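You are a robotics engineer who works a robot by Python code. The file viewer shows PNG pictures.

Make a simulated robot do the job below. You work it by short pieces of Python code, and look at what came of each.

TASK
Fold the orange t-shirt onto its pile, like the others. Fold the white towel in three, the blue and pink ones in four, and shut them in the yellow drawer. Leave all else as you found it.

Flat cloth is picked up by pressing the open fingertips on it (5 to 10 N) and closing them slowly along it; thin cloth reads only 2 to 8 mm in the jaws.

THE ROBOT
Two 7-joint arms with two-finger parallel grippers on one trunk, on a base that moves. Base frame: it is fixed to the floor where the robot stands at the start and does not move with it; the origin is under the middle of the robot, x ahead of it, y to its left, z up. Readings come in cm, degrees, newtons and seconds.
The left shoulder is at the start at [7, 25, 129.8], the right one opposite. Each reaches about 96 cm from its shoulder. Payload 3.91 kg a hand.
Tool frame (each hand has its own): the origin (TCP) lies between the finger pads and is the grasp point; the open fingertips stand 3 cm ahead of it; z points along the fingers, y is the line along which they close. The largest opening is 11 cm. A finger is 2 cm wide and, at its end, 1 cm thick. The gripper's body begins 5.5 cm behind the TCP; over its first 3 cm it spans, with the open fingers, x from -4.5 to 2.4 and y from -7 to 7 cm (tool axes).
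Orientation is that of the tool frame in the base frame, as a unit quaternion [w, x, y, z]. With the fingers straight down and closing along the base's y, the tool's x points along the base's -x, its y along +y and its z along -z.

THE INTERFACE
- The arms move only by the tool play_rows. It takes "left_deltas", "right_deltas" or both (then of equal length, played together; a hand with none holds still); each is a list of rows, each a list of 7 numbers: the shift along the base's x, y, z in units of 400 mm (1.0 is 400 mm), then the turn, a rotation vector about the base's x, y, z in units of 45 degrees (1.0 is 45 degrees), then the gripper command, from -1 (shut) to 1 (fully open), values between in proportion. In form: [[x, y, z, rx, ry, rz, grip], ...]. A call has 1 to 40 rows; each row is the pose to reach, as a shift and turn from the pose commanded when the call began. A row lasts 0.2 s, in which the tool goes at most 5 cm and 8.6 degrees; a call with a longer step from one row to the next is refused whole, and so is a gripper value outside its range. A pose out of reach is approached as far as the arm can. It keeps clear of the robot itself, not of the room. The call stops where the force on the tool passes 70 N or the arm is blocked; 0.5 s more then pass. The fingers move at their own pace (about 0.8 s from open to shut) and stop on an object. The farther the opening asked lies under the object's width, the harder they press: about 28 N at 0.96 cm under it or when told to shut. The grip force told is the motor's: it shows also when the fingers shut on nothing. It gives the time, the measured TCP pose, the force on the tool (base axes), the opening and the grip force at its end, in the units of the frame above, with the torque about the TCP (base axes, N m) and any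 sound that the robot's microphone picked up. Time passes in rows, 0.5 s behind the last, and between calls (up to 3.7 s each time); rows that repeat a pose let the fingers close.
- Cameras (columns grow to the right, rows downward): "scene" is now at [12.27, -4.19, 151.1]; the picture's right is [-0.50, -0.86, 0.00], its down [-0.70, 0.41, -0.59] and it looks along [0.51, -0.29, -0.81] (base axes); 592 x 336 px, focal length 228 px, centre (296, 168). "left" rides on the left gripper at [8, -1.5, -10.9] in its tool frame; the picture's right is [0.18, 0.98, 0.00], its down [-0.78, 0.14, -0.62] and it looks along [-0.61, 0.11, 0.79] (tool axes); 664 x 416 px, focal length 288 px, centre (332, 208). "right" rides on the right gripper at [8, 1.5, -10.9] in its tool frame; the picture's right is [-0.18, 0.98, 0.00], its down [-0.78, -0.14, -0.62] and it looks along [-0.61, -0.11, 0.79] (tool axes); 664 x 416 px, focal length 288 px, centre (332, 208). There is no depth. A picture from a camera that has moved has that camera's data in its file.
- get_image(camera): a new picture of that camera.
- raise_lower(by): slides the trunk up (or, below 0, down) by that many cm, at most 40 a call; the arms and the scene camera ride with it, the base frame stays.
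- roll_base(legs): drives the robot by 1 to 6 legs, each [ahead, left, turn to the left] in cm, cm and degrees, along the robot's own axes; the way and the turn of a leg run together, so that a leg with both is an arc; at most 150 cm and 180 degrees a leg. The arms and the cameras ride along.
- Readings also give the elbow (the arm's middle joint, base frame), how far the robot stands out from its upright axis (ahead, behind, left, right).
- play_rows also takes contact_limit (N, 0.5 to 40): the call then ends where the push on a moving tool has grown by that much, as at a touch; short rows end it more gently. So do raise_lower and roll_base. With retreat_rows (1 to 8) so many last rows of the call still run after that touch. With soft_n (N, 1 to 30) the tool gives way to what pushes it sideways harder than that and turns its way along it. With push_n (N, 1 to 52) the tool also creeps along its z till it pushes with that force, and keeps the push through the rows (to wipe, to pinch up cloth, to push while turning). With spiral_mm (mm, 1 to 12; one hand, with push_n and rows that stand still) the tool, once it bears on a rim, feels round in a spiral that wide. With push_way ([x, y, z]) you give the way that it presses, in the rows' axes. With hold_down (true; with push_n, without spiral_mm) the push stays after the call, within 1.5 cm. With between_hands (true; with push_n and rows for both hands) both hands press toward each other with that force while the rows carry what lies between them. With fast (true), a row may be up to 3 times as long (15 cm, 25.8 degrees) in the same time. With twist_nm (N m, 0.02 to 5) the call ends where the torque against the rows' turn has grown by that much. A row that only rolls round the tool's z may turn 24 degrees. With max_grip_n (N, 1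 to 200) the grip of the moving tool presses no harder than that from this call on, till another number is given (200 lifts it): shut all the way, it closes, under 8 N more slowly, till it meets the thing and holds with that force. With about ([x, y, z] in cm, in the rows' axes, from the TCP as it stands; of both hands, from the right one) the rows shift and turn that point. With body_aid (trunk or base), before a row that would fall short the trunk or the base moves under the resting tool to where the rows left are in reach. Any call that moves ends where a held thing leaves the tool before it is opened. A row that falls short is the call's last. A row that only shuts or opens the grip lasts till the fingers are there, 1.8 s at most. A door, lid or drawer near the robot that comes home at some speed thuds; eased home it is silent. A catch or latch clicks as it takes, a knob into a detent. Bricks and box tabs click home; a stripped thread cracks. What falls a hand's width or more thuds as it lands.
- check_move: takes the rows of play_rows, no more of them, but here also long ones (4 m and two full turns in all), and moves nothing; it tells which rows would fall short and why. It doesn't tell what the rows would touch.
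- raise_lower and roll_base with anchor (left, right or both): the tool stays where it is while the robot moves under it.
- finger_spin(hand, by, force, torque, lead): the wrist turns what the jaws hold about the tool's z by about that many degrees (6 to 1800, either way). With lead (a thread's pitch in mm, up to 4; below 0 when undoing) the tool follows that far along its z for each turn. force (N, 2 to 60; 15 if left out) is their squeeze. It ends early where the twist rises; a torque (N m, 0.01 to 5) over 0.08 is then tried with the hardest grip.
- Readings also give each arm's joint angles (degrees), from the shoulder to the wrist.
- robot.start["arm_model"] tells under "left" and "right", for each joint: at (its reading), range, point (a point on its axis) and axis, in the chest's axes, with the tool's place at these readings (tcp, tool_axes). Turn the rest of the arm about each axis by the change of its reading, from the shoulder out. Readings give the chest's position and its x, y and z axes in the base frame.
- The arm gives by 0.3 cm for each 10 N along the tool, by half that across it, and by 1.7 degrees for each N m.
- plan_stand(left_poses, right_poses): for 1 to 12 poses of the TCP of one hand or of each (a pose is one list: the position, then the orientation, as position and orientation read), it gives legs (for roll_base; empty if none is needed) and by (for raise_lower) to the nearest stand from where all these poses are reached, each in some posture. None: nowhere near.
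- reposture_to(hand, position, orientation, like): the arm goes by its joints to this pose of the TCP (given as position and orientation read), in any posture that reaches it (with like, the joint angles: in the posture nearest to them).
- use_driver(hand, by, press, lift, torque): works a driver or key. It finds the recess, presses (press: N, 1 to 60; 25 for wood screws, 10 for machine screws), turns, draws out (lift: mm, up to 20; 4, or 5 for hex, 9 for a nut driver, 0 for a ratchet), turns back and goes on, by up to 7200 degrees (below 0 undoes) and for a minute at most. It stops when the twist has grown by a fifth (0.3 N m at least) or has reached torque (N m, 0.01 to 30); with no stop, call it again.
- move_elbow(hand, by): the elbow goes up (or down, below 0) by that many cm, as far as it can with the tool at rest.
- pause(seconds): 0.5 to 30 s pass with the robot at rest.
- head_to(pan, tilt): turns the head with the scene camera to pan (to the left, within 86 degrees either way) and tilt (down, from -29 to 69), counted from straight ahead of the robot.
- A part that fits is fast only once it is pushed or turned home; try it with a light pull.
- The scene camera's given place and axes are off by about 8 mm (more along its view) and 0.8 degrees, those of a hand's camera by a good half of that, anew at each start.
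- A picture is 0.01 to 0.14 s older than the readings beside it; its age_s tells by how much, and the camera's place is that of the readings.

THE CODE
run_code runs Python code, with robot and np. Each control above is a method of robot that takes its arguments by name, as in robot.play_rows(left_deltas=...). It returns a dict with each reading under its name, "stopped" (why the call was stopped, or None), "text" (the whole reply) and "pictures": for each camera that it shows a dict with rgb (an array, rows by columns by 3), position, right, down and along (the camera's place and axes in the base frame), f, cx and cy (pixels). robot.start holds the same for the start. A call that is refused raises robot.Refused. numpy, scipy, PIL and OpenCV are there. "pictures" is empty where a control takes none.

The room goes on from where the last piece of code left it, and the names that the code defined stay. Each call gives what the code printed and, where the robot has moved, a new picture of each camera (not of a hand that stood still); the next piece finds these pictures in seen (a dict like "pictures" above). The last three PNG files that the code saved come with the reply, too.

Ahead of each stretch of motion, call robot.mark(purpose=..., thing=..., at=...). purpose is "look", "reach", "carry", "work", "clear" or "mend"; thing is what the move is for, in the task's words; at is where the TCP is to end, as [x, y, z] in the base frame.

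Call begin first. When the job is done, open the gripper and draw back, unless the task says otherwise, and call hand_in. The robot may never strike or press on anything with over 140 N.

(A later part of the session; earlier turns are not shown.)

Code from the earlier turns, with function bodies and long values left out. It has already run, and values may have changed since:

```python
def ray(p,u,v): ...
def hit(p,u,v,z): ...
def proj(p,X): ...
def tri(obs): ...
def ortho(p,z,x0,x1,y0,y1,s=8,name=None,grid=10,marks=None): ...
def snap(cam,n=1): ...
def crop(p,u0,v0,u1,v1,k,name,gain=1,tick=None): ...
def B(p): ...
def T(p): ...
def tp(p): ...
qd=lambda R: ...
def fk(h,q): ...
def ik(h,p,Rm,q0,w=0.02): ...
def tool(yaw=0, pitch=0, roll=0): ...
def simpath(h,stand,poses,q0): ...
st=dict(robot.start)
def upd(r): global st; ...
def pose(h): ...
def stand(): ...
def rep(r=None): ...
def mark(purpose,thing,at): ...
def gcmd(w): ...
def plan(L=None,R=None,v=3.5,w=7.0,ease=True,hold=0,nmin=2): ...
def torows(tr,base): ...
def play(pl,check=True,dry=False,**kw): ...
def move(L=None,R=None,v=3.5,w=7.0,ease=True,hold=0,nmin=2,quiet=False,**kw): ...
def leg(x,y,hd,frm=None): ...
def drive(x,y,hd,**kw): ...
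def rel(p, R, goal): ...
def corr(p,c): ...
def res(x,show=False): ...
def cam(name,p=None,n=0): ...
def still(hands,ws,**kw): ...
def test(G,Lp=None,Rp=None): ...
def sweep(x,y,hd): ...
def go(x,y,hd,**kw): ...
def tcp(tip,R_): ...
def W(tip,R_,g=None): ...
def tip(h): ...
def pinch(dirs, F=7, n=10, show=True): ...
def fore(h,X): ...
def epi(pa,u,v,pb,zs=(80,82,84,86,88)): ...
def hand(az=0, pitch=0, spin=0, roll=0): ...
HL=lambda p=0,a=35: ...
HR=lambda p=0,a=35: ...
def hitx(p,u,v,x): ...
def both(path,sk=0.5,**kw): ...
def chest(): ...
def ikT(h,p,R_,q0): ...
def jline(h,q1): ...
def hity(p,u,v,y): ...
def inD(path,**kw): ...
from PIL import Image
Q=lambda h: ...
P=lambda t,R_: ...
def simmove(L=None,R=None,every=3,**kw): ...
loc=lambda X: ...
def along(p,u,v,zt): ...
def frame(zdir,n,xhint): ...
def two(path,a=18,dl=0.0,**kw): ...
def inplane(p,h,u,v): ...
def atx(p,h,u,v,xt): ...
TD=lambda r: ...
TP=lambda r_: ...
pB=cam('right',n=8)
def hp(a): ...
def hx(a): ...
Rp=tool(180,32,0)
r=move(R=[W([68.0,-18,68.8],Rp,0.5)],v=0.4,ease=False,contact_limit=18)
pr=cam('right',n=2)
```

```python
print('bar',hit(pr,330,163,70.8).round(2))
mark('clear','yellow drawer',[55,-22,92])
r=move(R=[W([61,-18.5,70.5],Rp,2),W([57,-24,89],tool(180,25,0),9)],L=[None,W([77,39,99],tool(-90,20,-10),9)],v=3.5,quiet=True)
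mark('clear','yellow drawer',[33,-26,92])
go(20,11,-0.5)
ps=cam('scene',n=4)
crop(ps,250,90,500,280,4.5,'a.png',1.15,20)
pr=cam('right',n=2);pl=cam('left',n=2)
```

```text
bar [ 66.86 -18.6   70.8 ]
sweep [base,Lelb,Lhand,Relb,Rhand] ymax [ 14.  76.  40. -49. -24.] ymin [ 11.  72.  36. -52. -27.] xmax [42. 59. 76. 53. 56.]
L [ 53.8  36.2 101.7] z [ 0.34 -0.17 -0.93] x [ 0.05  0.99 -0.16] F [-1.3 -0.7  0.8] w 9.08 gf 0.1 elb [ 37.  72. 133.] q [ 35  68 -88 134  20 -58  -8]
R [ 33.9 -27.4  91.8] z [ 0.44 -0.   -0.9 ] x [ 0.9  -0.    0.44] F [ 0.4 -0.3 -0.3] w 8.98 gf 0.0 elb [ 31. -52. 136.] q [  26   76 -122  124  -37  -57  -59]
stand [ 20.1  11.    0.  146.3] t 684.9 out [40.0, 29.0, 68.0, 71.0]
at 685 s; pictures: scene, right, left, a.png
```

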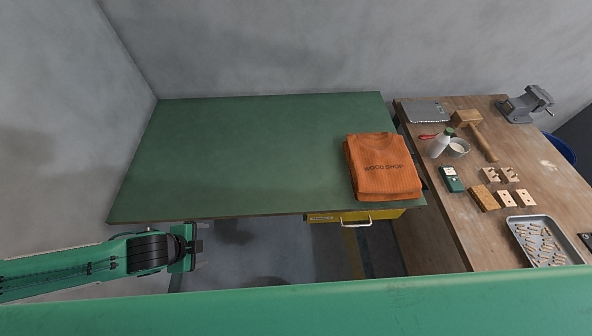

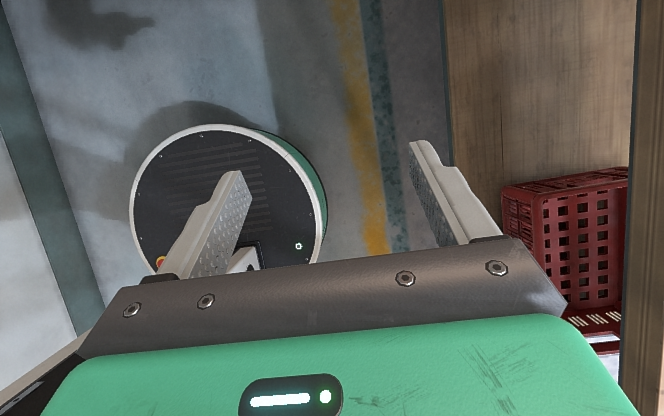

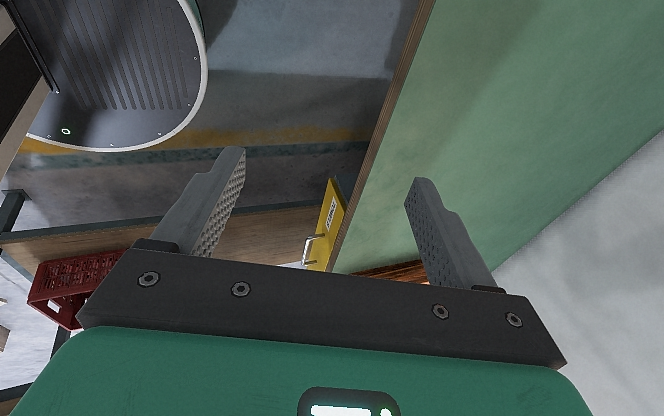

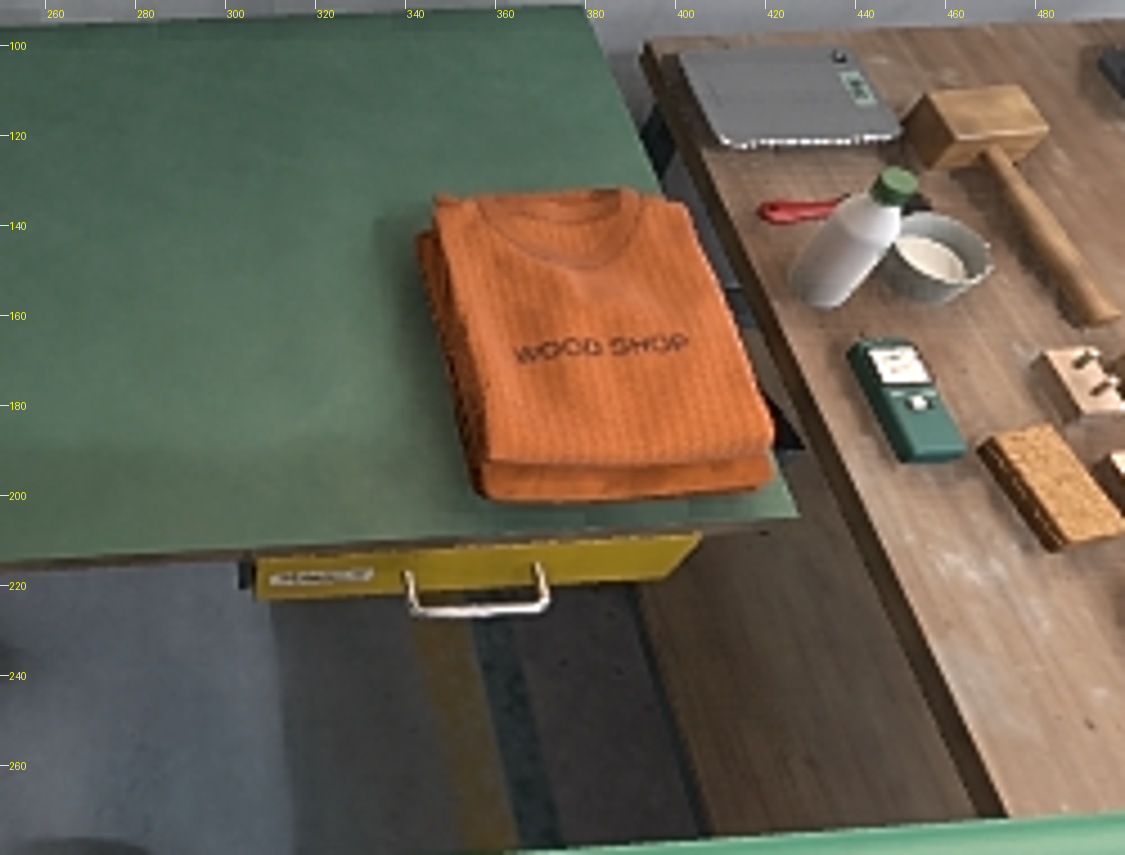

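```python
p0=cam('scene',p=robot.start['pictures']['scene'])
a=ortho(p0,81,55,150,-115,15,6); b=ortho(ps,81,55,150,-115,15,6)
Image.fromarray(np.vstack([a,b]).astype(np.uint8)).save('a.png')
a=ortho(p0,70.8,58,80,-42,6,20); b=ortho(ps,70.8,58,80,-42,6,20)
Image.fromarray(np.vstack([a,b]).astype(np.uint8)).save('b.png')
```

```text
at 685 s; pictures: a.png, b.png
```

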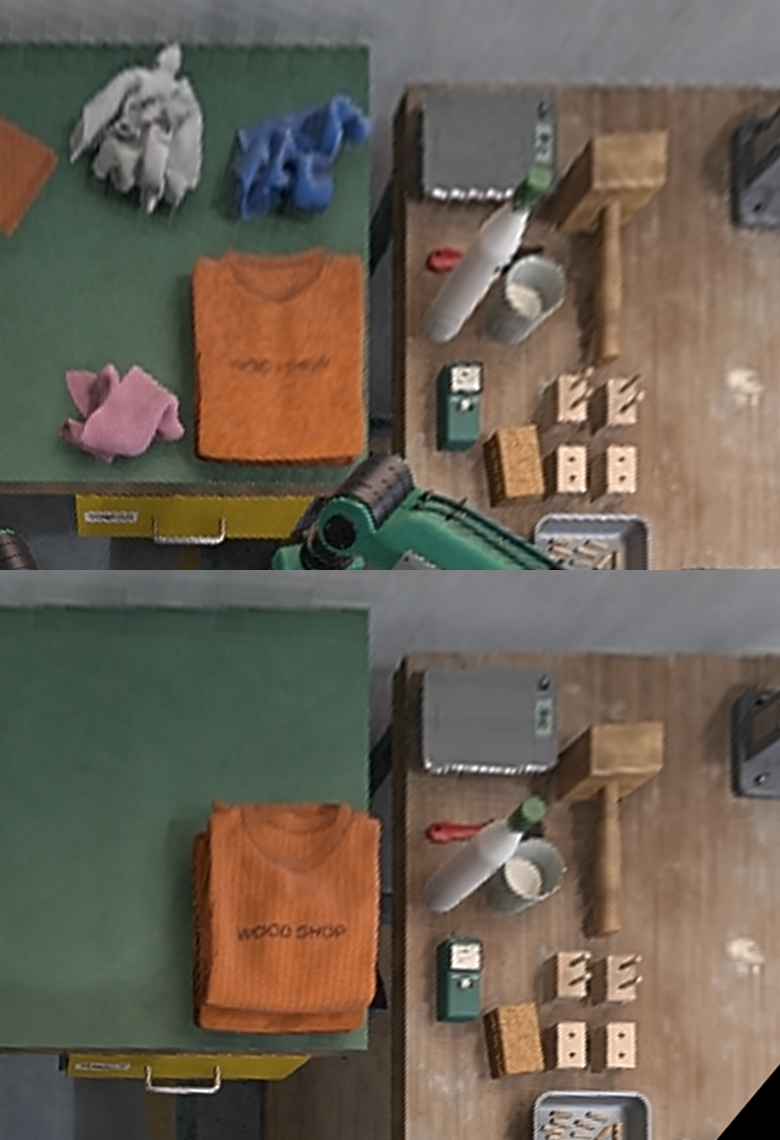

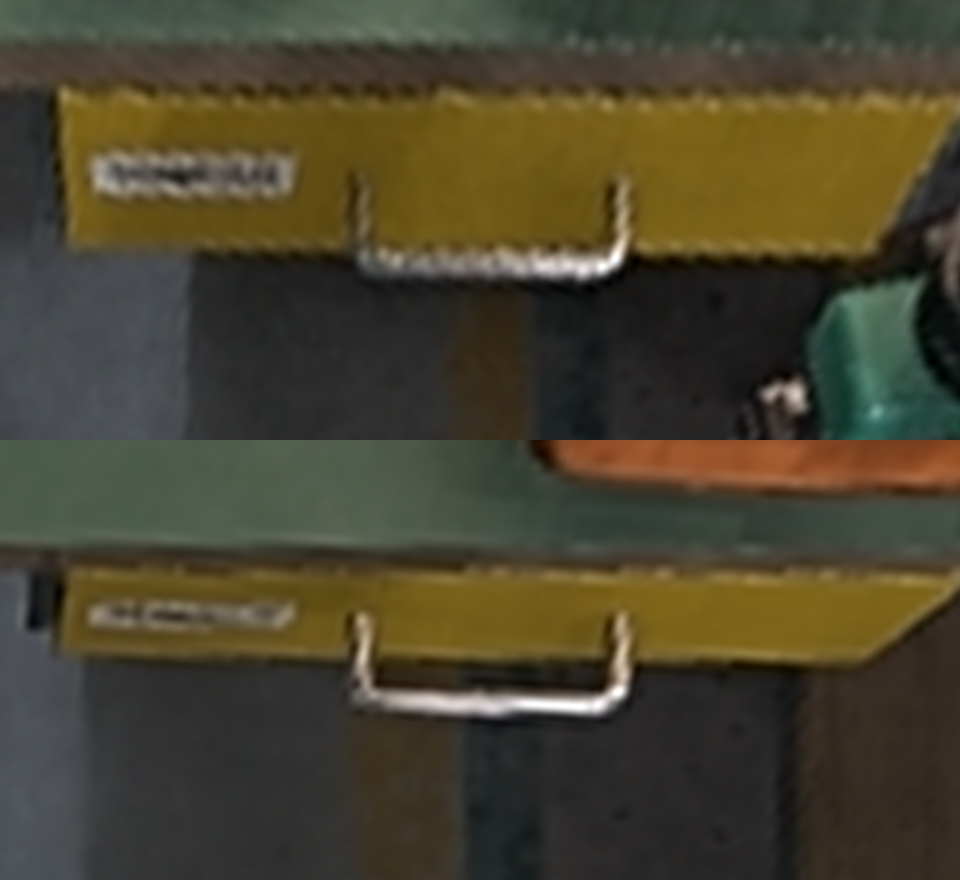

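Request:
hand_in()

```text
Handed in.
```

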